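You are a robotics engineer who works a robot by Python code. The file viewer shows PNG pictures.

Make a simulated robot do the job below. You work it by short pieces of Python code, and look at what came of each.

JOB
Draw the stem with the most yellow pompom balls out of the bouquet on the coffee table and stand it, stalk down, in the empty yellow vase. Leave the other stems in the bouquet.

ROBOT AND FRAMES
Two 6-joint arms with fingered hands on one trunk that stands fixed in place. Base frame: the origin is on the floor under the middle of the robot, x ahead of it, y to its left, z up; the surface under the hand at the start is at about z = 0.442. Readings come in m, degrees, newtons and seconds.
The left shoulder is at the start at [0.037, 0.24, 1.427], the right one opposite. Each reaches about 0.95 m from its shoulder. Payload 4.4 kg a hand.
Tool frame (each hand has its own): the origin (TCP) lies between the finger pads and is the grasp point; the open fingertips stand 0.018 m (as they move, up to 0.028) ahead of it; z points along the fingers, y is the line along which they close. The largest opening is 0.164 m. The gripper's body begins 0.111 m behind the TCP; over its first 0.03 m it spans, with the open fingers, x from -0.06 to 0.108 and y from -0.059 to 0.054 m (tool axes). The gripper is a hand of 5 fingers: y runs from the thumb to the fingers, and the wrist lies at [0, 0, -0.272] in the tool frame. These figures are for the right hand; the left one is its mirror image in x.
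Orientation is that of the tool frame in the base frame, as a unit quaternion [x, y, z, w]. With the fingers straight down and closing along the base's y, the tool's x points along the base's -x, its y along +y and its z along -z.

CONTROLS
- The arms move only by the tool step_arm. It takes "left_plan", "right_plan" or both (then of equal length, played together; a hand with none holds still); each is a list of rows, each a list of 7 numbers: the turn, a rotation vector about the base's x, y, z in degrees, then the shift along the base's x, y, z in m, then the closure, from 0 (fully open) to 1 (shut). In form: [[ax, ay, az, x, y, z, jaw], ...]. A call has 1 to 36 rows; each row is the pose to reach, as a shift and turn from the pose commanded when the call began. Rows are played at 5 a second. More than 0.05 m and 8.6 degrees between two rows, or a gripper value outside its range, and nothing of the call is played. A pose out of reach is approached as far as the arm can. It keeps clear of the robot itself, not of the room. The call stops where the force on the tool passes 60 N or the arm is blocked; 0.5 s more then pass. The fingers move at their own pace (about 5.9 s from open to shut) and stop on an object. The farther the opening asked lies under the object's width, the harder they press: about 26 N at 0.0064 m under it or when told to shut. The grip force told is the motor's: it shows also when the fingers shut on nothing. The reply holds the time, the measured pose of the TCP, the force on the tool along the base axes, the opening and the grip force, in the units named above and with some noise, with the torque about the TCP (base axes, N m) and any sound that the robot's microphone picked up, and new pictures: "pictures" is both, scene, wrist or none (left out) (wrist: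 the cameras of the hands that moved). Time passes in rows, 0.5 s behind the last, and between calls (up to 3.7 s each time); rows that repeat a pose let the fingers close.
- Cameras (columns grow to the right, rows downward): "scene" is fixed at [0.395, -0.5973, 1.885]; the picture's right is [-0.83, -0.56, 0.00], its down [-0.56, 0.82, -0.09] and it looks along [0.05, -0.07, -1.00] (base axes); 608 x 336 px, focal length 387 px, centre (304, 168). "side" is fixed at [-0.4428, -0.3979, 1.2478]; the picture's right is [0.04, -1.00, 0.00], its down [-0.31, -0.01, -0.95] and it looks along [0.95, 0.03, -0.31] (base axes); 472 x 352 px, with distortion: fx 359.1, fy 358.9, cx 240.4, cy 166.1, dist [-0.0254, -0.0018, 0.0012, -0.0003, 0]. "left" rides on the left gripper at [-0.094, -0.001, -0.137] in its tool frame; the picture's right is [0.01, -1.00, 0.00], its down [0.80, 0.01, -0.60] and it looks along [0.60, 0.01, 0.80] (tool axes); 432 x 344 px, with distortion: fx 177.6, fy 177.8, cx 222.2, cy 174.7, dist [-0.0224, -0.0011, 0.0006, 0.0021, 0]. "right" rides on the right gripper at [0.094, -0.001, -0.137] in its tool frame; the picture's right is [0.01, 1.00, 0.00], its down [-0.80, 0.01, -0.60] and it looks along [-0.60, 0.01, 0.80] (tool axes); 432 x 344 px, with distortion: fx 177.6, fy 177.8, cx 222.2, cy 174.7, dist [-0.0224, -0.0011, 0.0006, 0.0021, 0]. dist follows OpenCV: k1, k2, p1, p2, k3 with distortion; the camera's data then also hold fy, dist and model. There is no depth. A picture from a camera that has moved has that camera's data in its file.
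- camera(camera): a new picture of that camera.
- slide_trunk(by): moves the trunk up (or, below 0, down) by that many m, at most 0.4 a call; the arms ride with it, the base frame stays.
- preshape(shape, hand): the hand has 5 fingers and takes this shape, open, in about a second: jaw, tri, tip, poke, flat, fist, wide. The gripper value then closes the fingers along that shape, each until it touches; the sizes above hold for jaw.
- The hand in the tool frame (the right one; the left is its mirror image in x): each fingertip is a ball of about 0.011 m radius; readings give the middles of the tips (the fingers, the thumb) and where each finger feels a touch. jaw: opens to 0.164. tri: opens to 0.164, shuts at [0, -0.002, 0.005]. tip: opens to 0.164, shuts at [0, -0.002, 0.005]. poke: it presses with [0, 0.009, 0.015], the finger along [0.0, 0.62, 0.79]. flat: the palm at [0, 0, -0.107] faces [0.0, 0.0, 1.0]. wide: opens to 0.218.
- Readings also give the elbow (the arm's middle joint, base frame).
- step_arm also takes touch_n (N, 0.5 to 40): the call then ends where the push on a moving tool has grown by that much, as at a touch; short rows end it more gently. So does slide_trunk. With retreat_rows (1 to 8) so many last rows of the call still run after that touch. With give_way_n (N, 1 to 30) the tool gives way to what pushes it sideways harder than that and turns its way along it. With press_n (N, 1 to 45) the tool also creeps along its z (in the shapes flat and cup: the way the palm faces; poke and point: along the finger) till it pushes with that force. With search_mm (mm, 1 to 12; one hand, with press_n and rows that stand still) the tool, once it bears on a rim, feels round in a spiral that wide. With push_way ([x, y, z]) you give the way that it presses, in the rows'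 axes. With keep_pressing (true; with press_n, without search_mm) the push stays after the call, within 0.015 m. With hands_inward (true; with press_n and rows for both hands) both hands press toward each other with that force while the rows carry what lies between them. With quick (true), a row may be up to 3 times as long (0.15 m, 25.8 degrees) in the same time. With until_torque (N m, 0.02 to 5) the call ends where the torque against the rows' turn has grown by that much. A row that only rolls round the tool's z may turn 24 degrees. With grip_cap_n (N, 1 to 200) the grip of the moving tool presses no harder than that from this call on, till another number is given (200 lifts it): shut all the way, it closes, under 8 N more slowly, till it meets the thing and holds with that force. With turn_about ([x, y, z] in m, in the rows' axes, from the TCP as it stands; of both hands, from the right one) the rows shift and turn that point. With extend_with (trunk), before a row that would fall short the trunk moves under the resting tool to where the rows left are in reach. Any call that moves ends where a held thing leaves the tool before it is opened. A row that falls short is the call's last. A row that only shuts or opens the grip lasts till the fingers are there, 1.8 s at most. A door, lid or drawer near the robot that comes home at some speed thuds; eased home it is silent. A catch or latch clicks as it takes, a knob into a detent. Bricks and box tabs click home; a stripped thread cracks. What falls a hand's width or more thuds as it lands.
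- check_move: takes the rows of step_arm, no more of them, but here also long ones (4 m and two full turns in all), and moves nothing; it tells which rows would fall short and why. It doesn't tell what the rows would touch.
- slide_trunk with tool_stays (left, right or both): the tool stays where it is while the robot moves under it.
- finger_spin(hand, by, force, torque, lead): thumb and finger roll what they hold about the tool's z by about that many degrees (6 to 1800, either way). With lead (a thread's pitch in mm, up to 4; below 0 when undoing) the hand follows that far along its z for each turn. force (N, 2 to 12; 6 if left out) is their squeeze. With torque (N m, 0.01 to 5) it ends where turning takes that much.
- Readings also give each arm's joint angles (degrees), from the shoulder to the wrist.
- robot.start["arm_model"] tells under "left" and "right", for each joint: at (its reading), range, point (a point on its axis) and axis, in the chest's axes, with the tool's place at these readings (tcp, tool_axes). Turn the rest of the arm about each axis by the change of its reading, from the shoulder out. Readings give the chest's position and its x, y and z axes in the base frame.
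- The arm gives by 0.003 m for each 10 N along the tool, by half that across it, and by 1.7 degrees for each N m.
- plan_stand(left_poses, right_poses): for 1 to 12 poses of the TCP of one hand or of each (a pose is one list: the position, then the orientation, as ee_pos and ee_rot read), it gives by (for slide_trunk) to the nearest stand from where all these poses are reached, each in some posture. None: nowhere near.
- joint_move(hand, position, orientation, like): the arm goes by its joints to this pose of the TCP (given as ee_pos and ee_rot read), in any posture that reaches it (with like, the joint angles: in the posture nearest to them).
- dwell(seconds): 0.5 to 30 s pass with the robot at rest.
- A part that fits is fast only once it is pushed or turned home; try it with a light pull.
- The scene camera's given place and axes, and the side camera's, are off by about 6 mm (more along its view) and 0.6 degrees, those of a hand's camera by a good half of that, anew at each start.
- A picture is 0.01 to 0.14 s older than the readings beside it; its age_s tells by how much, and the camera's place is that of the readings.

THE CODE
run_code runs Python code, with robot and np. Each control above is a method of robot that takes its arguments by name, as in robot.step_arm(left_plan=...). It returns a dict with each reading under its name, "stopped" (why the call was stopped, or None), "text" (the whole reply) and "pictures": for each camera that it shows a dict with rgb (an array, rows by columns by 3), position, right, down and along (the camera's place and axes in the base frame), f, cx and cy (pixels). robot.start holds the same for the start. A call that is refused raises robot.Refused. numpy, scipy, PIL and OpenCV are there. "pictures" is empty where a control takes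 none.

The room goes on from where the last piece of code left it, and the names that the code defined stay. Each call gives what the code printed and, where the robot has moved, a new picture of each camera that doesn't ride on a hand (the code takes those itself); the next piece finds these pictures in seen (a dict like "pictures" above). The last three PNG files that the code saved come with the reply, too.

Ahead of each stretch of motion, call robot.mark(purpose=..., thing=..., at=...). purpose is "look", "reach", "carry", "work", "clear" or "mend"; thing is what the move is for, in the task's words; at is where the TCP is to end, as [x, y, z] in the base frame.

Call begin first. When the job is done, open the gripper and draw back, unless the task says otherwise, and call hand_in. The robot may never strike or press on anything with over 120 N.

Request:
begin()

```text
The code runs in /workdir/runs/start0.
time: 0.0
left_ee_pos: [0.6492, 0.2431, 0.9867]
left_ee_rot: [0.002, 1.0, 0.0, 0.002]
left_contact_force: [0.1, 0.2, -0.1]
left_wrist_torque: [-0.03, 0.0, 0.0]
left_grip_width: 0.1639
left_finger_force: 0.1
left_shape: jaw
left_fingertips: [[-0.0438, 0.0926, 0.0068], [-0.014, 0.0931, 0.0056], [0.0137, 0.0925, 0.0056], [0.0422, 0.0932, 0.0059], [-0.0002, -0.0968, 0.0033]]
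left_joint angles: [51.8, 10.2, 0.0, 50.0, 11.8, -100.4, 97.5]
left_elbow: [0.3317, 0.256, 1.2326]
right_ee_pos: [0.3633, -0.4248, 1.2181]
right_ee_rot: [0.003, 1.0, -0.003, 0.001]
right_contact_force: [0.7, 0.9, -0.3]
right_wrist_torque: [0.0, 0.03, 0.0]
right_grip_width: 0.1639
right_finger_force: 0.2
right_shape: jaw
right_fingertips: [[0.0424, 0.0934, 0.0077], [0.0145, 0.0931, 0.0075], [-0.014, 0.0931, 0.007], [-0.0426, 0.0936, 0.0077], [0.0003, -0.0964, 0.0043]]
right_joint angles: [-20.1, 135.3, 0.0, 114.1, 127.9, -54.7, -76.3]
right_elbow: [0.0992, -0.5006, 1.6509]
trunk travel left (down, up): [-0.671, 0.07]
chest position: [-0.0101, 0.0289, 1.4207]
chest axes: [[1.0, 0.0001, 0.0053], [0.0, 0.9998, -0.0199], [-0.0053, 0.0199, 0.9998]]
at 0 s; pictures: scene, side
```

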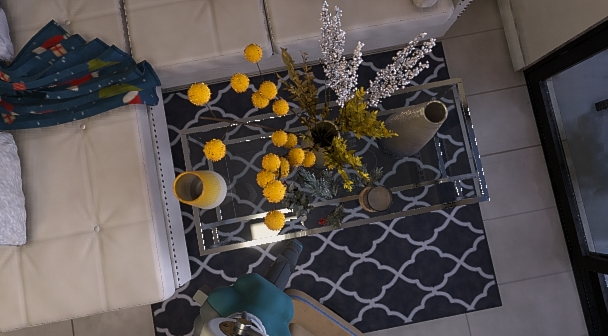

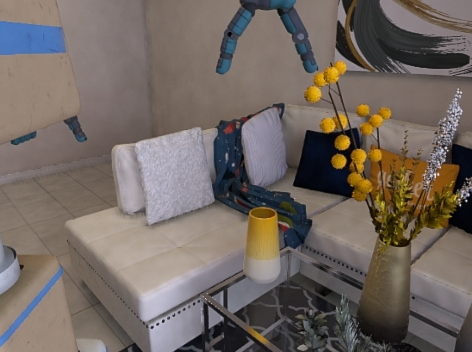

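```python
from PIL import Image
import cv2, json
print({k:(v if k not in('pictures',) else list(v)) for k,v in robot.start.items()})
P0={}
for c in ['scene','side','left','right']:
    r=robot.camera(camera=c)
    p=r['pictures'][c]; P0[c]=p
    print(c,{k:v for k,v in p.items() if k!='rgb'})
def up(p,box,s,name):
    im=Image.fromarray(p['rgb'] if isinstance(p,dict) else p)
    if box: im=im.crop(box)
    im.resize((int(im.width*s),int(im.height*s)),Image.LANCZOS).save(name)
up(P0['scene'],(160,0,460,260),4,'a.png')
up(P0['side'],(230,40,472,352),4,'b.png')
up(np.hstack([P0['left']['rgb'],P0['right']['rgb']]),None,2,'c.png')
```

```text
{'stopped': None, 'text': 'time: 0.0\nleft_ee_pos: [0.6492, 0.2431, 0.9867]\nleft_ee_rot: [0.002, 1.0, 0.0, 0.002]\nleft_contact_force: [0.1, 0.2, -0.1]\nleft_wrist_torque: [-0.03, 0.0, 0.0]\nleft_grip_width: 0.1639\nleft_finger_force: 0.1\nleft_shape: jaw\nleft_fingertips: [[-0.0438, 0.0926, 0.0068], [-0.014, 0.0931, 0.0056], [0.0137, 0.0925, 0.0056], [0.0422, 0.0932, 0.0059], [-0.0002, -0.0968, 0.0033]]\nleft_joint angles: [51.8, 10.2, 0.0, 50.0, 11.8, -100.4, 97.5]\nleft_elbow: [0.3317, 0.256, 1.2326]\nright_ee_pos: [0.3633, -0.4248, 1.2181]\nright_ee_rot: [0.003, 1.0, -0.003, 0.001]\nright_contact_force: [0.7, 0.9, -0.3]\nright_wrist_torque: [0.0, 0.03, 0.0]\nright_grip_width: 0.1639\nright_finger_force: 0.2\nright_shape: jaw\nright_fingertips: [[0.0424, 0.0934, 0.0077], [0.0145, 0.0931, 0.0075], [-0.014, 0.0931, 0.007], [-0.0426, 0.0936, 0.0077], [0.0003, -0.0964, 0.0043]]\nright_joint angles: [-20.1, 135.3, 0.0, 114.1, 127.9, -54.7, -76.3]\nright_elbow: [0.0992, -0.5006, 1.6509]\ntrunk travel left (down, up): [-0.671, 0.07]\nchest position: [-0.0101, 0.0289, 1.4207]\nchest axes: [[1.0, 0.0001, 0.0053], [0.0, 0.9998, -0.0199], [-0.0053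, 0.0199, 0.9998]]', 'time': 0.0, 'left_ee_pos': [0.6492, 0.2431, 0.9867], 'left_ee_rot': [0.002, 1.0, 0.0, 0.002], 'left_contact_force': [0.1, 0.2, -0.1], 'left_wrist_torque': [-0.03, 0.0, 0.0], 'left_grip_width': 0.1639, 'left_finger_force': 0.1, 'left_shape': 'jaw', 'left_fingertips': [[-0.0438, 0.0926, 0.0068], [-0.014, 0.0931, 0.0056], [0.0137, 0.0925, 0.0056], [0.0422, 0.0932, 0.0059], [-0.0002, -0.0968, 0.0033]], 'left_joint angles': [51.8, 10.2, 0.0, 50.0, 11.8, -100.4, 97.5], 'left_elbow': [0.3317, 0.256, 1.2326], 'right_ee_pos': [0.3633, -0.4248, 1.2181], 'right_ee_rot': [0.003, 1.0, -0.003, 0.001], 'right_contact_force': [0.7, 0.9, -0.3], 'right_wrist_torque': [0.0, 0.03, 0.0], 'right_grip_width': 0.1639, 'right_finger_force': 0.2, 'right_shape': 'jaw', 'right_fingertips': [[0.0424, 0.0934, 0.0077], [0.0145, 0.0931, 0.0075], [-0.014, 0.0931, 0.007], [-0.0426, 0.0936, 0.0077], [0.0003, -0.0964, 0.0043]], 'right_joint angles': [-20.1, 135.3, 0.0, 114.1, 127.9, -54.7, -76.3], 'right_elbow': [0.0992, -0.5006, 1.6509], 'trunk travel left (down, up)': [-0.671, 0.07], 'chest position': [-0.0101, 0.0289, 1.4207], 'chest axes': [[1.0, 0.0001, 0.0053], [0.0, 0.9998, -0.0199], [-0.0053, 0.0199, 0.9998]], 'pictures': ['scene', 'right', 'left', 'side'], 'arm_model': {'left': {'at': [51.84, 10.24, 0.0, 50.0, 11.81, -100.43, 97.54], 'range': [[-66.0, 170.0], [-23.0, 147.0], [0.0, 0.0], [2.0, 144.0], [-164.0, 164.0], [-115.0, 115.0], [-172.0, 172.0]], 'point': [[0.0291, 0.1422, 0.0013], [0.0459, 0.2116, 0.0104], [0.1282, 0.2198, -0.056], [0.3396, 0.2315, -0.1878], [0.4476, 0.2237, -0.1999], [0.6642, 0.1928, -0.1629], [0.6637, 0.1951, -0.2178]], 'axis': [[-0.002, -0.9493, -0.3145], [0.6226, -0.2473, 0.7424], [0.0, 0.0, 0.0], [-0.0967, -0.9658, -0.2405], [-0.9761, 0.1393, -0.1668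], [-0.1345, -0.9901, -0.0398], [0.0089, -0.0414, 0.9991]], 'slides': [False, False, False, False, False, False, False], 'tcp': [0.6618, 0.204, -0.4346], 'tool_axes': [[-1.0, 0.0029, 0.009], [0.0033, 0.9991, 0.0414], [-0.0089, 0.0414, -0.9991]]}, 'right': {'at': [-20.12, 135.26, 0.0, 114.11, 127.93, -54.74, -76.29], 'range': [[-66.0, 170.0], [-23.0, 147.0], [0.0, 0.0], [2.0, 144.0], [-164.0, 164.0], [-115.0, 115.0], [-172.0, 172.0]], 'point': [[0.029, -0.1986, -0.0055], [0.0217, -0.2702, -0.0056], [0.0394, -0.3472, 0.0652], [0.1094, -0.5298, 0.2201], [0.2081, -0.5295, 0.174], [0.3828, -0.483, 0.0453], [0.3821, -0.4811, -0.0097]], 'axis': [[0.0018, -0.961, 0.2764], [-0.9368, 0.0951, 0.3366], [0.0, 0.0, 0.0], [0.3078, 0.6813, 0.6642], [0.7872, 0.2097, -0.5799], [0.2323, -0.972, -0.0362], [-0.012, 0.0344, -0.9993]], 'slides': [False, False, False, False, False, False, False], 'tcp': [0.3795, -0.4736, -0.2265], 'tool_axes': [[-0.9999, 0.0044, 0.0121], [0.0048, 0.9994, 0.0343], [-0.012, 0.0344, -0.9993]]}}}
scene {'position': array([ 0.395 , -0.5973,  1.885 ]), 'right': array([-0.8255, -0.5644,  0.    ]), 'down': array([-0.5623,  0.8225, -0.0855]), 'along': array([ 0.0483, -0.0706, -0.9963]), 'f': 387.2, 'cx': 304.0, 'cy': 168.0, 'age_s': 0.064}
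side {'position': array([-0.4428, -0.3979,  1.2478]), 'right': array([ 0.0351, -0.9994,  0.    ]), 'down': array([-0.3051, -0.0107, -0.9523]), 'along': array([ 0.9517,  0.0334, -0.3052]), 'f': 359.1, 'cx': 240.4, 'cy': 166.1, 'fy': 358.9, 'dist': array([-0.0254, -0.0018,  0.0012, -0.0003,  0.    ]), 'model': 'radial', 'age_s': 0.052}
left {'position': array([0.7422, 0.2427, 1.1242]), 'right': array([-0.0161, -0.9999, -0.0023]), 'down': array([-0.8016,  0.0115,  0.5978]), 'along': array([-0.5976,  0.0115, -0.8017]), 'f': 177.6, 'cx': 222.2, 'cy': 174.7, 'fy': 177.8, 'dist': array([-0.0224, -0.0011,  0.0006,  0.0021,  0.    ]), 'model': 'radial', 'age_s': 0.018}
right {'position': array([ 0.2702, -0.4251,  1.3557]), 'right': array([-0.0084,  1.    , -0.0045]), 'down': array([0.8002, 0.0094, 0.5996]), 'along': array([ 0.5996,  0.0014, -0.8003]), 'f': 177.6, 'cx': 222.2, 'cy': 174.7, 'fy': 177.8, 'dist': array([-0.0224, -0.0011,  0.0006,  0.0021,  0.    ]), 'model': 'radial', 'age_s': 0.024}
at 0 s; pictures: a.png, b.png, c.png
```

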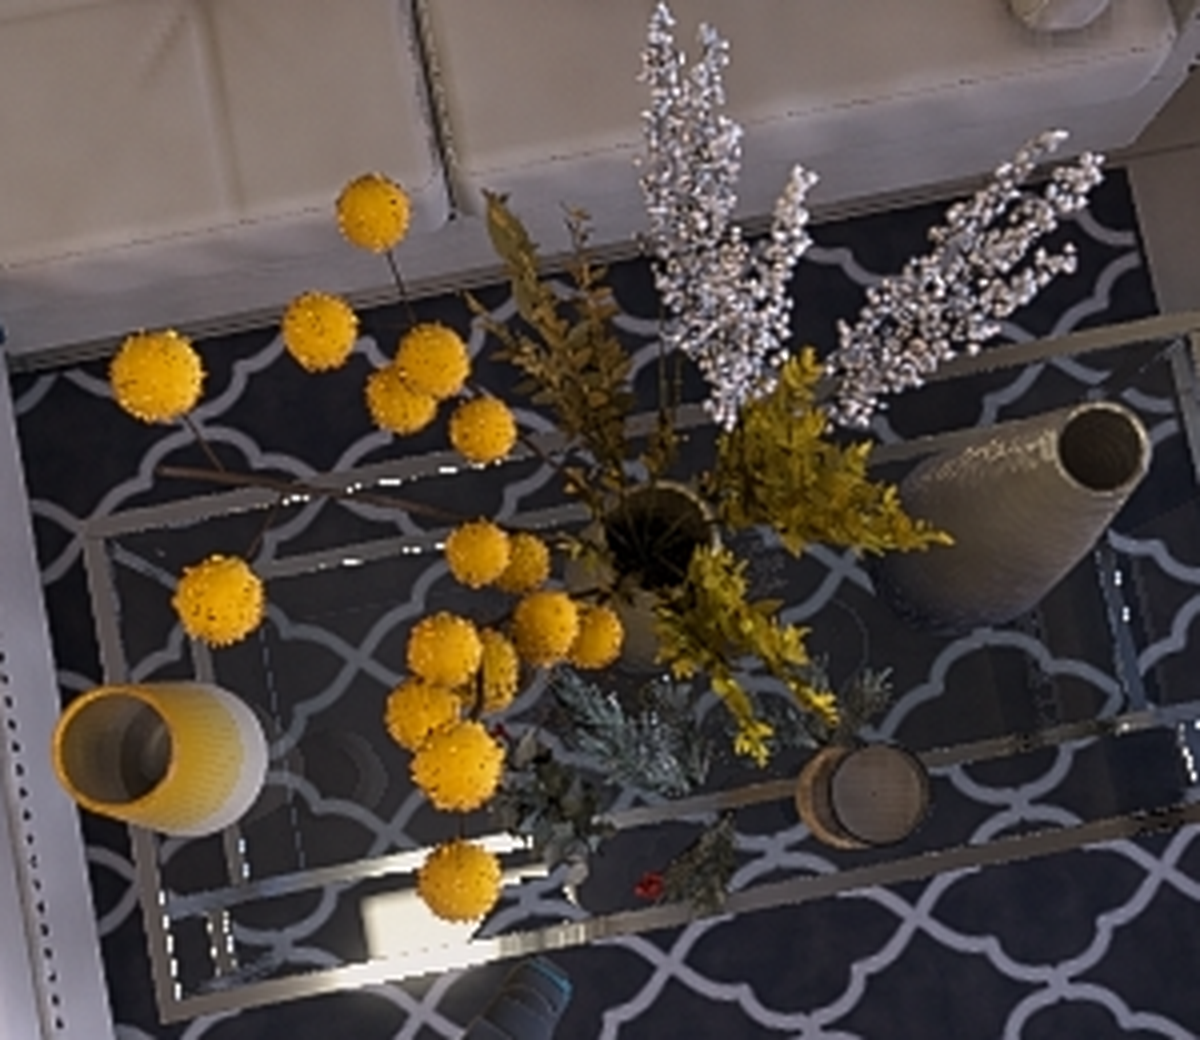

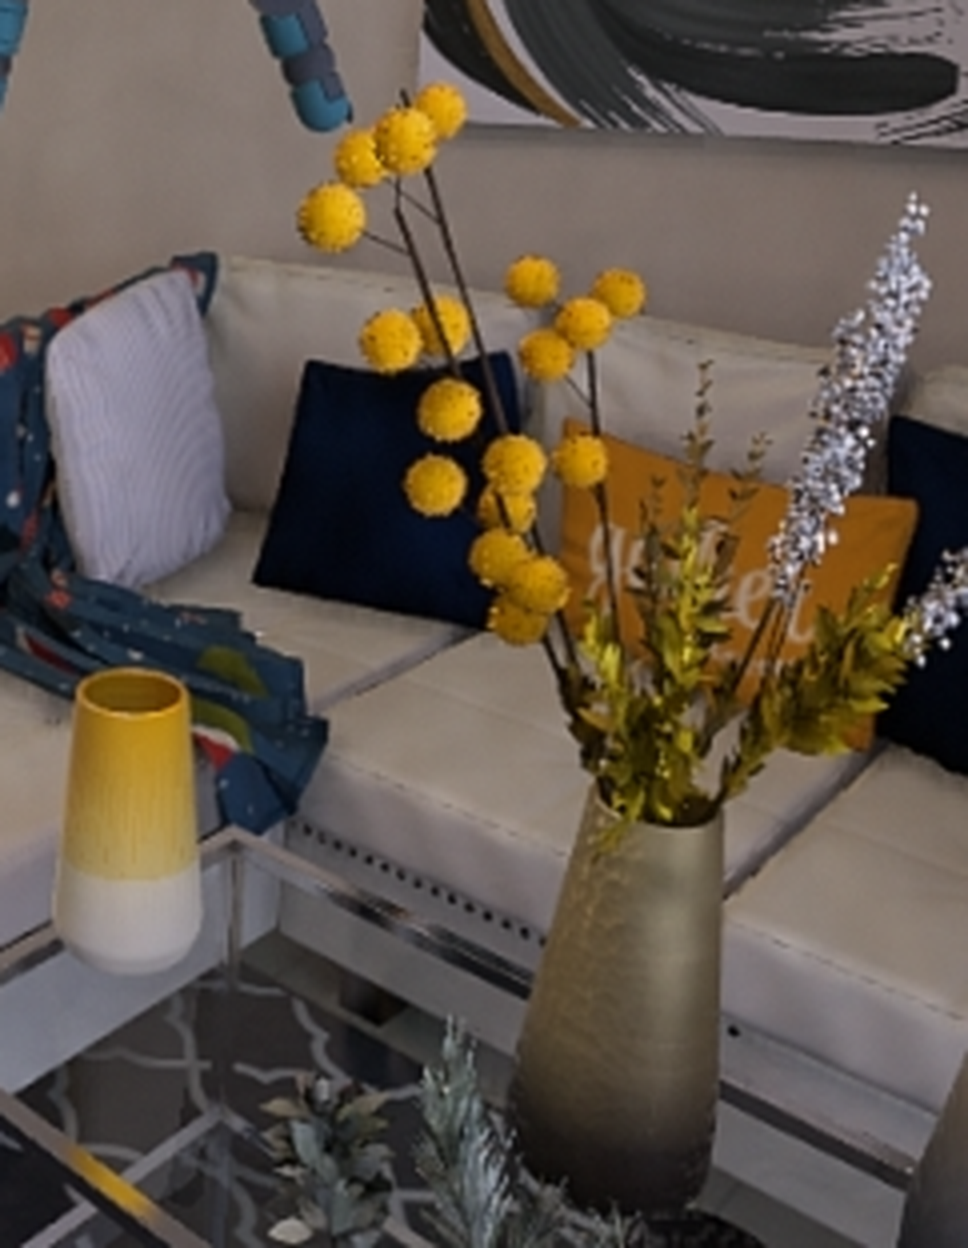

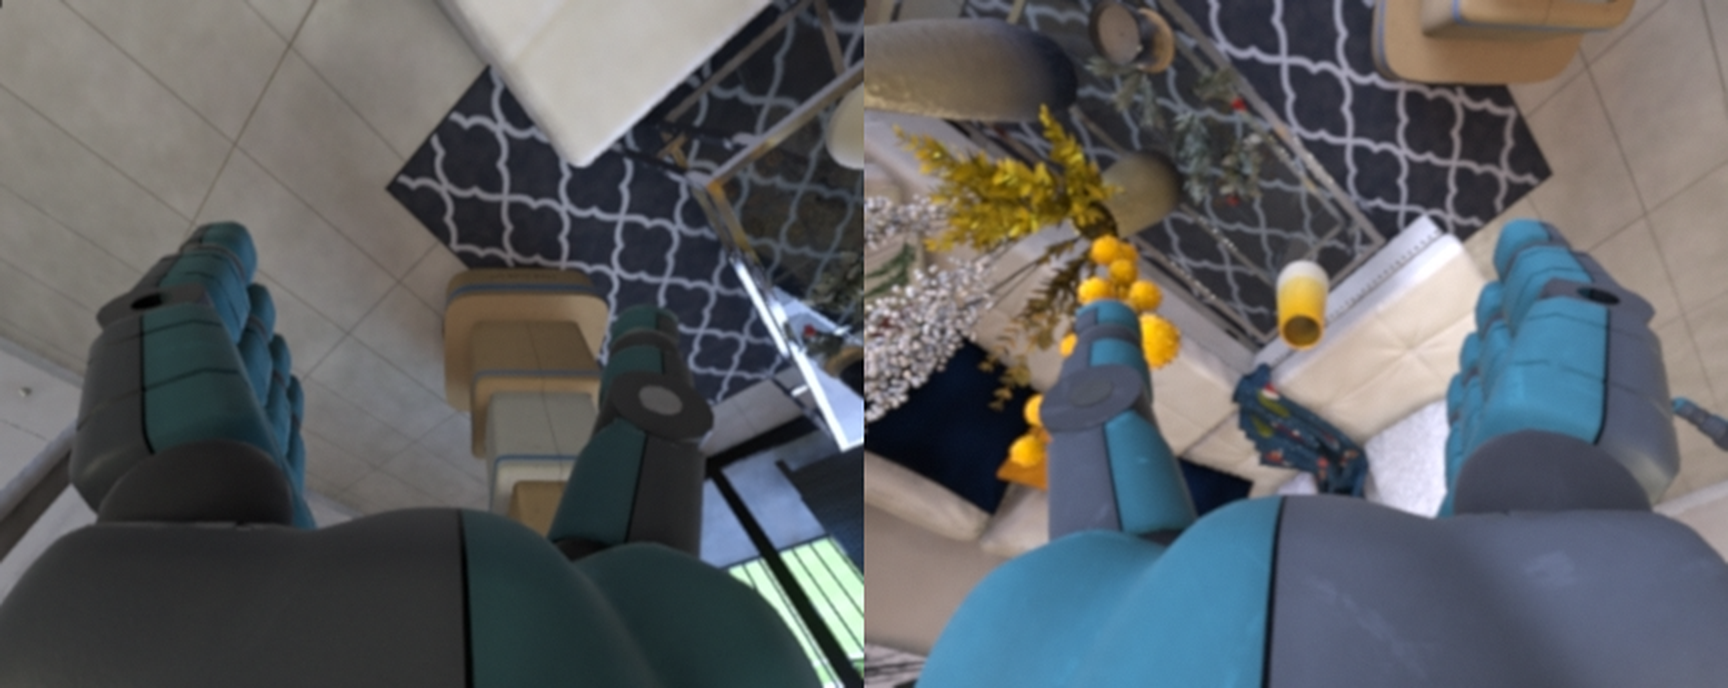

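```python
def avg(c,n=12):
    ims=[]
    for i in range(n):
        p=robot.camera(camera=c)['pictures'][c]; ims.append(p['rgb'].astype(float))
    p=dict(p); p['rgb']=np.clip(np.mean(ims,0),0,255).astype(np.uint8); return p
A={c:avg(c) for c in ['scene','side','right']}
def gam(p,g=0.65):
    rgb=p['rgb'] if isinstance(p,dict) else p
    return (255*(rgb/255.)**g).astype(np.uint8)
up(gam(A['scene']),(230,100,370,240),8,'a.png')
up(gam(A['side']),(295,50,425,260),6,'b.png')
up(gam(A['right']),(60,70,190,240),7,'c.png')
```

```text
at 0 s; pictures: a.png, b.png, c.png
```

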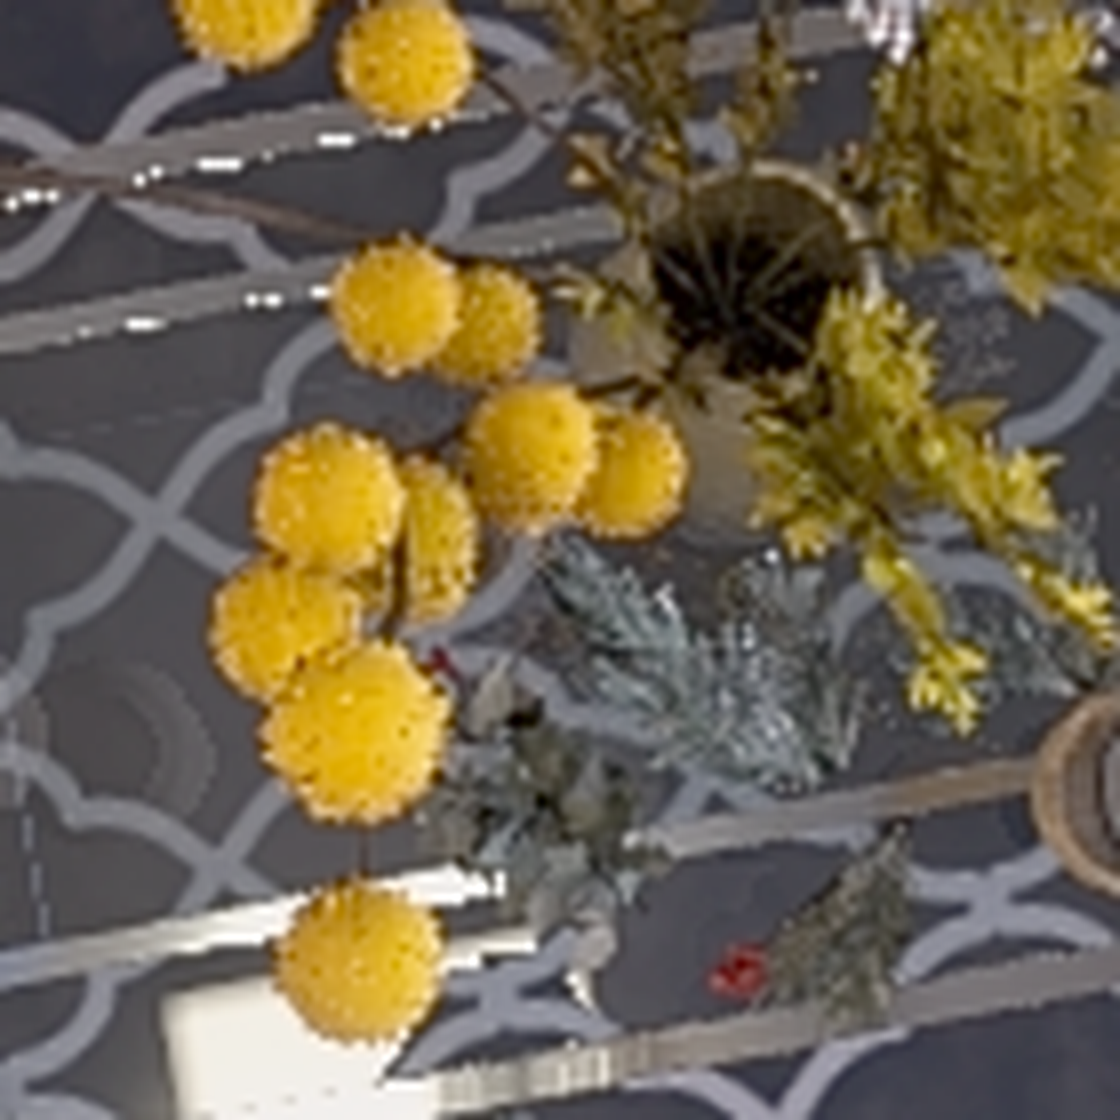

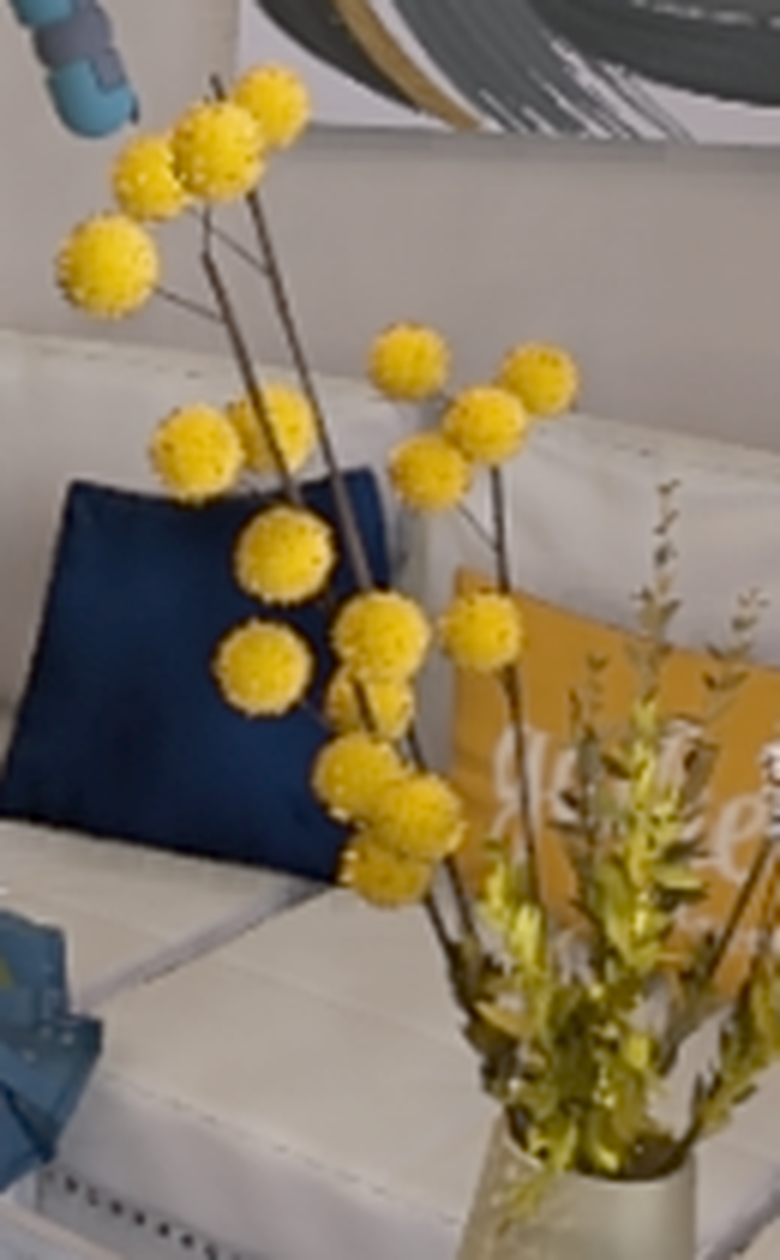

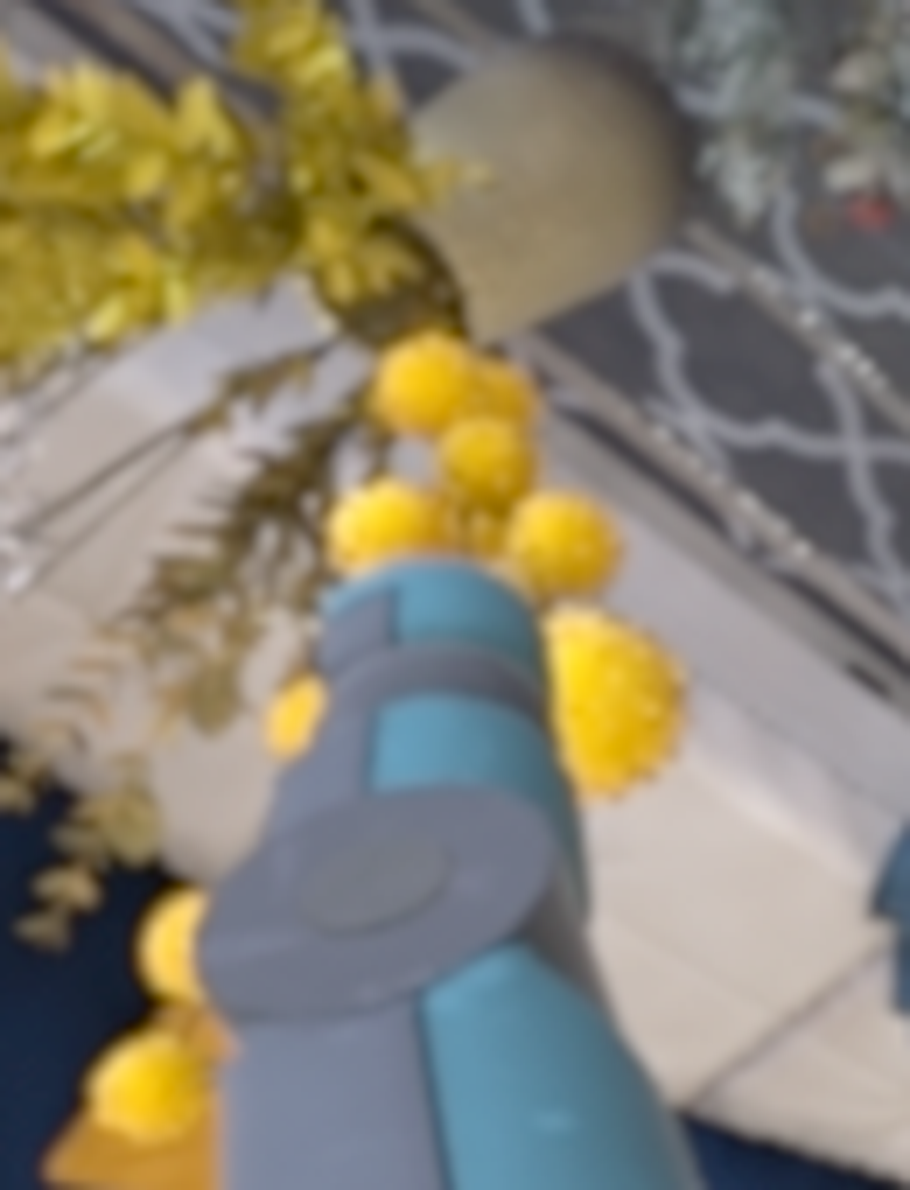

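```python
np.set_printoptions(precision=4,suppress=True,linewidth=150)
def ray(p,uv):
    K=np.array([[p['f'],0,p['cx']],[0,p.get('fy',p['f']),p['cy']],[0,0,1.]])
    d=np.array(p.get('dist',np.zeros(5)),float)
    x,y=cv2.undistortPoints(np.array([[uv]],float),K,d)[0,0]
    v=x*p['right']+y*p['down']+p['along']; return np.array(p['position']),v/np.linalg.norm(v)
def proj(p,X):
    X=np.atleast_2d(X)-p['position']
    c=np.stack([X@p['right'],X@p['down'],X@p['along']],1)
    K=np.array([[p['f'],0,p['cx']],[0,p.get('fy',p['f']),p['cy']],[0,0,1.]])
    d=np.array(p.get('dist',np.zeros(5)),float)
    return cv2.projectPoints(c,np.zeros(3),np.zeros(3),K,d)[0][:,0]
def tri(*obs):
    M=np.zeros((3,3));b=np.zeros(3);rs=[ray(p,uv) for p,uv in obs]
    for o,v in rs:
        Q=np.eye(3)-np.outer(v,v);M+=Q;b+=Q@o
    X=np.linalg.solve(M,b)
    return X,[np.linalg.norm(np.cross(X-o,v)) for o,v in rs]
def atz(p,uv,z):
    o,v=ray(p,uv); return o+v*(z-o[2])/v[2]
sc=[(157,376),(219,599),(373,212),(320,331),(433,360),(400,398),(482,430)]
sc=[(160+u/4,v/4) for u,v in sc]
sc+= [(230+u/8,100+v/8) for u,v in [(394,306),(480,324),(531,455),(625,472),(328,497),(400,538),(285,626),(355,731),(358,962)]]
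sd=[(295+u/6,50+v/6) for u,v in [(270,104),(217,150),(153,177),(107,265),(197,451),(271,427),(284,554),(264,667),(381,636),(370,700),(357,777),(415,816),(386,865),(409,361),(539,379),(485,424),(430,471),(481,630)]]
for j,b in enumerate(sd):
    out=[]
    for i,a in enumerate(sc):
        X,e=tri((A['scene'],a),(A['side'],b))
        o1,v1=ray(A['scene'],a);o2,v2=ray(A['side'],b);n=np.cross(v1,v2);n/=np.linalg.norm(n)
        if e[0]<0.012: out.append((i,X.round(3).tolist(),round((o1-o2)@n,4)))
    print(j,np.round(b,1),out)
print('yv',tri((A['scene'],(160+114/4,747/4)),(A['side'],(230+132/4,40+692/4))))
print('bv',tri((A['scene'],(230+755/8,100+272/8)),(A['side'],(230+660/4,40+803/4))))
```

```text
0 [340.   67.3] [(0, [0.658, -0.651, 1.204], np.float64(-0.0033)), (11, [0.482, -0.617, 1.211], np.float64(0.0089)), (12, [0.465, -0.615, 1.212], np.float64(0.0144)), (13, [0.471, -0.601, 1.212], np.float64(-0.017)), (14, [0.445, -0.593, 1.213], np.float64(-0.021))]
1 [331.2  75. ] [(0, [0.669, -0.641, 1.181], np.float64(0.0203)), (13, [0.475, -0.591, 1.193], np.float64(0.0022)), (14, [0.448, -0.583, 1.194], np.float64(-0.0026))]
2 [320.5  79.5] [(1, [0.585, -0.583, 1.174], np.float64(-0.0021)), (14, [0.451, -0.571, 1.183], np.float64(0.0214)), (15, [0.418, -0.547, 1.187], np.float64(-0.0145))]
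3 [312.8  94.2] [(1, [0.598, -0.575, 1.131], np.float64(0.0138)), (15, [0.42, -0.538, 1.152], np.float64(-0.0019))]
4 [327.8 125.2] [(0, [0.733, -0.655, 1.015], np.float64(0.0187)), (13, [0.489, -0.593, 1.064], np.float64(-0.0025)), (14, [0.457, -0.583, 1.071], np.float64(-0.008))]
5 [340.2 121.2] [(0, [0.723, -0.672, 1.032], np.float64(-0.0193)), (11, [0.499, -0.627, 1.073], np.float64(-0.0016)), (12, [0.477, -0.625, 1.077], np.float64(0.0053))]
6 [342.3 142.3] [(11, [0.505, -0.633, 1.015], np.float64(-0.0116)), (12, [0.482, -0.632, 1.02], np.float64(-0.004))]
7 [339.  161.2] [(11, [0.513, -0.633, 0.959], np.float64(-0.007)), (12, [0.488, -0.631, 0.966], np.float64(0.001))]
8 [358.5 156. ] [(3, [0.7, -0.75, 0.921], np.float64(0.0075)), (5, [0.63, -0.734, 0.941], np.float64(0.0188)), (7, [0.528, -0.69, 0.97], np.float64(-0.0058)), (8, [0.505, -0.692, 0.977], np.float64(0.0104)), (9, [0.468, -0.674, 0.987], np.float64(-0.0028)), (10, [0.444, -0.676, 0.994], np.float64(0.015))]
9 [356.7 166.7] [(3, [0.714, -0.754, 0.879], np.float64(0.0124)), (5, [0.64, -0.738, 0.903], np.float64(0.0239)), (7, [0.533, -0.692, 0.937], np.float64(-0.0021)), (8, [0.509, -0.693, 0.945], np.float64(0.0146)), (9, [0.47, -0.675, 0.957], np.float64(0.0008)), (10, [0.446, -0.677, 0.965], np.float64(0.019))]
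10 [354.5 179.5] [(3, [0.731, -0.76, 0.827], np.float64(0.0185)), (7, [0.539, -0.694, 0.896], np.float64(0.0024)), (8, [0.514, -0.695, 0.905], np.float64(0.0196)), (9, [0.474, -0.676, 0.919], np.float64(0.0051)), (10, [0.449, -0.678, 0.928], np.float64(0.0239))]
11 [364.2 186. ] [(3, [0.735, -0.779, 0.803], np.float64(-0.0141)), (5, [0.654, -0.76, 0.833], np.float64(0.0)), (8, [0.513, -0.71, 0.886], np.float64(-0.0068)), (9, [0.472, -0.689, 0.903], np.float64(-0.0205)), (10, [0.446, -0.691, 0.912], np.float64(-0.0006))]
12 [359.3 194.2] [(3, [0.748, -0.778, 0.766], np.float64(0.001)), (5, [0.664, -0.758, 0.8], np.float64(0.0145)), (7, [0.544, -0.706, 0.849], np.float64(-0.0129)), (8, [0.518, -0.707, 0.859], np.float64(0.0056)), (9, [0.476, -0.686, 0.877], np.float64(-0.009)), (10, [0.449, -0.688, 0.887], np.float64(0.0111))]
13 [363.2 110.2] [(3, [0.649, -0.729, 1.079], np.float64(-0.0026)), (5, [0.592, -0.717, 1.088], np.float64(0.0075)), (7, [0.508, -0.681, 1.101], np.float64(-0.0126)), (8, [0.488, -0.682, 1.104], np.float64(0.0014)), (9, [0.457, -0.667, 1.109], np.float64(-0.0096)), (10, [0.437, -0.669, 1.112], np.float64(0.0059))]
14 [384.8 113.2] [(2, [0.667, -0.801, 1.068], np.float64(-0.003))]
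15 [375.8 120.7] [(2, [0.678, -0.795, 1.043], np.float64(0.0238)), (4, [0.596, -0.753, 1.058], np.float64(-0.0008)), (6, [0.55, -0.736, 1.066], np.float64(-0.0033)), (10, [0.434, -0.686, 1.087], np.float64(-0.0239))]
16 [366.7 128.5] [(3, [0.666, -0.745, 1.02], np.float64(-0.0146)), (5, [0.605, -0.731, 1.032], np.float64(-0.0032)), (6, [0.557, -0.728, 1.043], np.float64(0.021)), (7, [0.513, -0.691, 1.051], np.float64(-0.0236)), (8, [0.493, -0.692, 1.055], np.float64(-0.0085)), (9, [0.459, -0.676, 1.062], np.float64(-0.0199)), (10, [0.438, -0.678, 1.067], np.float64(-0.0032))]
17 [375.2 155. ] [(4, [0.623, -0.773, 0.947], np.float64(0.0009)), (6, [0.57, -0.753, 0.962], np.float64(-0.002))]
yv (array([ 0.7098, -0.436 ,  0.7062]), [np.float64(0.0008603858644732692), np.float64(0.0008603858644731628)])
bv (array([ 0.4572, -0.7971,  0.7455]), [np.float64(0.0009861059323558919), np.float64(0.0009861059323559595)])
at 0 s; pictures: none, as the robot has not moved
```

```python
A={c:avg(c,30) for c in ['scene','side','right']}
from PIL import ImageDraw
def show(p,box,s,name,g=0.65,pts=None,lines=None,grid=10,gain=1.0):
    rgb=np.clip(gam(p,g)*gain,0,255).astype(np.uint8)
    im=Image.fromarray(rgb).crop(box); im=im.resize((int(im.width*s),int(im.height*s)),Image.BICUBIC)
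    d=ImageDraw.Draw(im)
    if grid:
        for x in range((box[0]//grid+1)*grid,box[2],grid):
            d.line([((x-box[0])*s,0),((x-box[0])*s,8)],fill=(0,255,0)); d.text(((x-box[0])*s+2,8),str(x),fill=(0,255,0))
        for y in range((box[1]//grid+1)*grid,box[3],grid):
            d.line([(0,(y-box[1])*s),(8,(y-box[1])*s)],fill=(0,255,0)); d.text((10,(y-box[1])*s-4),str(y),fill=(0,255,0))
    if pts is not None:
        for i,uv in enumerate(proj(p,np.array(pts,float))):
            u,v=(uv-box[:2])*s; d.ellipse([u-3,v-3,u+3,v+3],outline=(255,0,0)); d.text((u+4,v-4),str(i),fill=(255,0,0))
    for L in (lines or []):
        uv=(proj(p,np.array(L,float))-box[:2])*s
        d.line([tuple(a) for a in uv],fill=(0,255,255))
    im.save(name)
sp=[(295+u/6,50+v/6) for u,v in [(207,258),(225,320),(255,400),(295,500),(330,605),(362,700),(430,900),(450,960)]]
lines=[]
for uv in sp:
    o,v=ray(A['side'],uv); lines.append([o+v*(x-o[0])/v[0] for x in (0.42,0.54)])
show(A['scene'],(245,110,350,230),10,'a.png',g=0.5)
show(A['scene'],(245,110,350,230),10,'b.png',g=0.5,lines=lines)
show(A['side'],(320,130,420,260),9,'c.png',g=0.6)
```

```text
at 0 s; pictures: a.png, b.png, c.png
```

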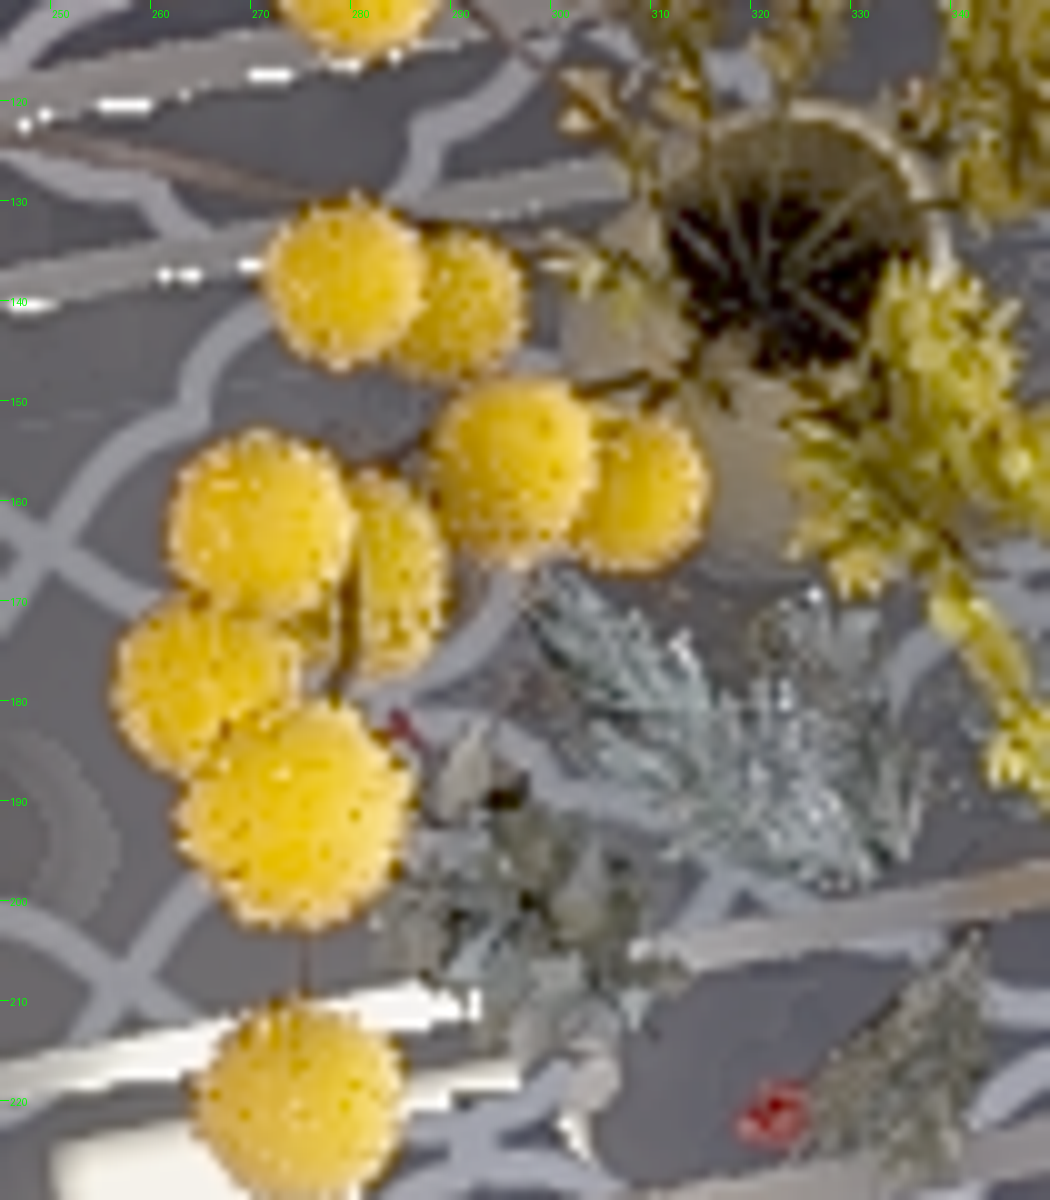

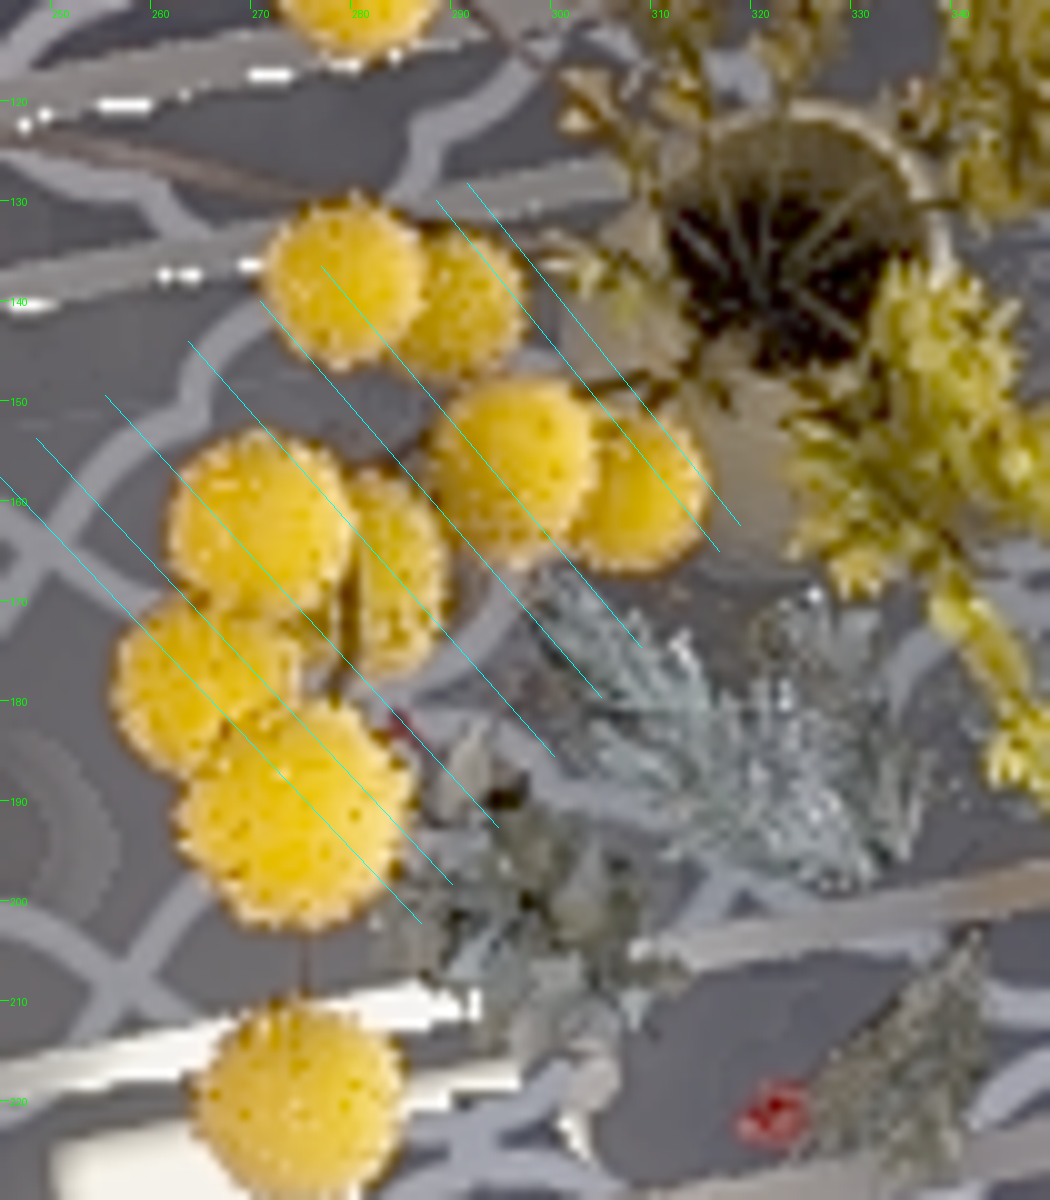

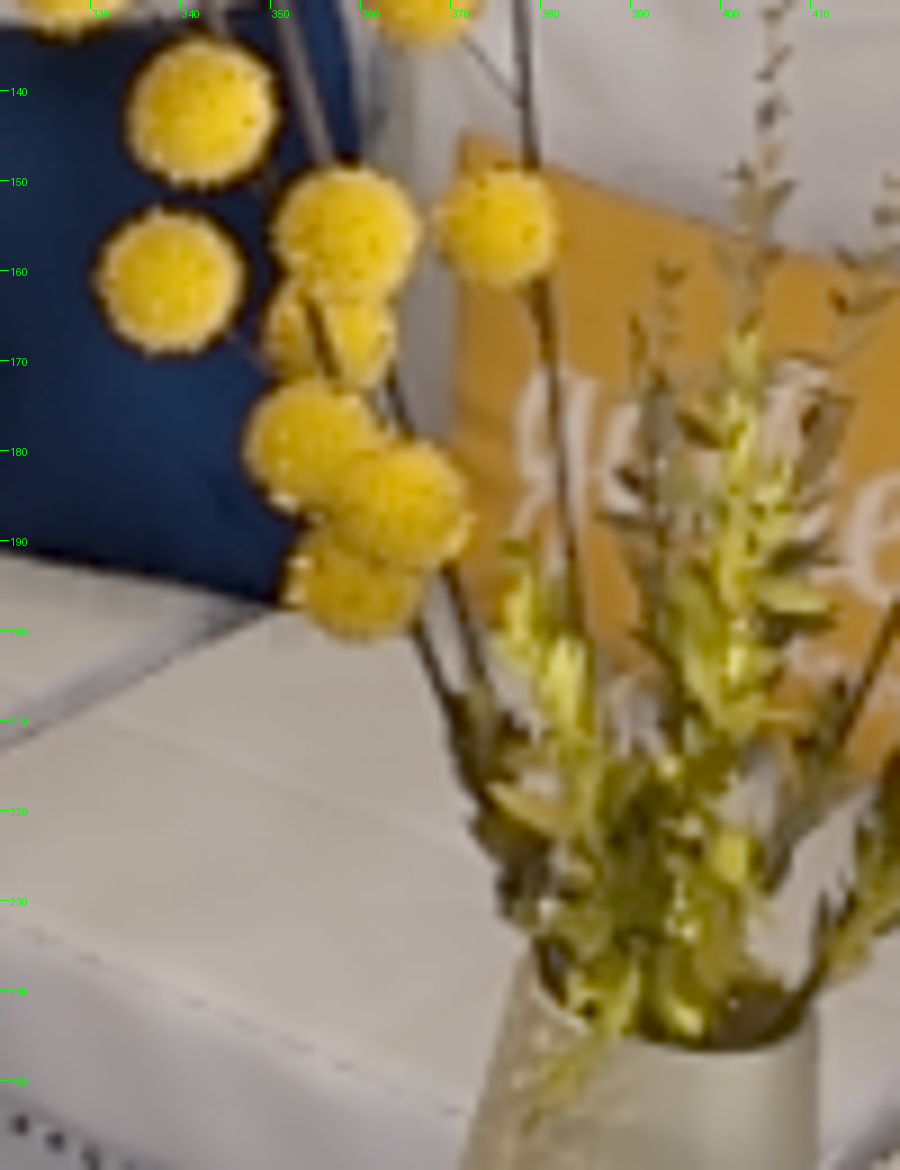

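```python
scp=[(275.6,190),(276,187),(279.7,176),(280,163),(285,156),(291,152),(304,149),(308.5,148.3)]
S=[]
for a,b in zip(scp,sp):
    X,e=tri((A['scene'],a),(A['side'],b)); S.append(X); print(X,np.round(e,4))
S=np.array(S)
from scipy.spatial.transform import Rotation as R
from scipy.optimize import least_squares
AM=robot.start['arm_model']
def fk(q,h='right',chest=None,axes=None,full=False):
    m=AM[h]; chest=np.array(robot.start['chest position'] if chest is None else chest); C=np.array(robot.start['chest axes'] if axes is None else axes).T
    Rt=np.eye(3);t=np.zeros(3);pts=[]
    for i in range(7):
        p=np.array(m['point'][i]); pts.append(chest+C@(Rt@p+t))
        if i==2: continue
        a=np.array(m['axis'][i]);a/=np.linalg.norm(a)
        Ri=R.from_rotvec(a*np.radians(q[i]-m['at'][i])).as_matrix()
        t=t+Rt@(p-Ri@p); Rt=Rt@Ri
    P=chest+C@(Rt@np.array(m['tcp'])+t); Q=C@Rt@np.array(m['tool_axes']).T
    return (P,Q,np.array(pts)) if full else (P,Q)
print(fk(robot.start['right_joint angles'],full=True))
show(A['scene'],(160,150,240,230),10,'a.png',g=0.7)
show(A['side'],(230,195,300,295),10,'b.png',g=0.7)
show(A['right'],(190,115,250,185),12,'c.png',g=0.7)
```

```text
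[ 0.4514 -0.5844  1.1512] [0.0001 0.0001]
[ 0.4555 -0.5918  1.1257] [0.0026 0.0026]
[ 0.4654 -0.6117  1.0907] [0.0001 0.0001]
[ 0.4851 -0.6368  1.0435] [0.0004 0.0004]
[ 0.4902 -0.6583  0.9948] [0.0002 0.0002]
[ 0.4886 -0.677   0.9511] [0.0009 0.0009]
[ 0.4734 -0.7118  0.8605] [0.0001 0.0001]
[ 0.4666 -0.7225  0.8338] [0.0009 0.0009]
(array([ 0.371 , -0.4492,  1.2059]), array([[-1.    ,  0.0039, -0.0055],
       [ 0.0039,  0.9999,  0.0135],
       [ 0.0055,  0.0135, -0.9999]]), array([[ 0.0189, -0.1698,  1.4193],
       [ 0.0116, -0.2414,  1.4206],
       [ 0.029 , -0.3169,  1.4931],
       [ 0.0982, -0.4962,  1.6521],
       [ 0.1971, -0.4968,  1.6065],
       [ 0.3725, -0.4529,  1.4779],
       [ 0.3722, -0.4522,  1.4229]]))
at 0 s; pictures: a.png, b.png, c.png
```

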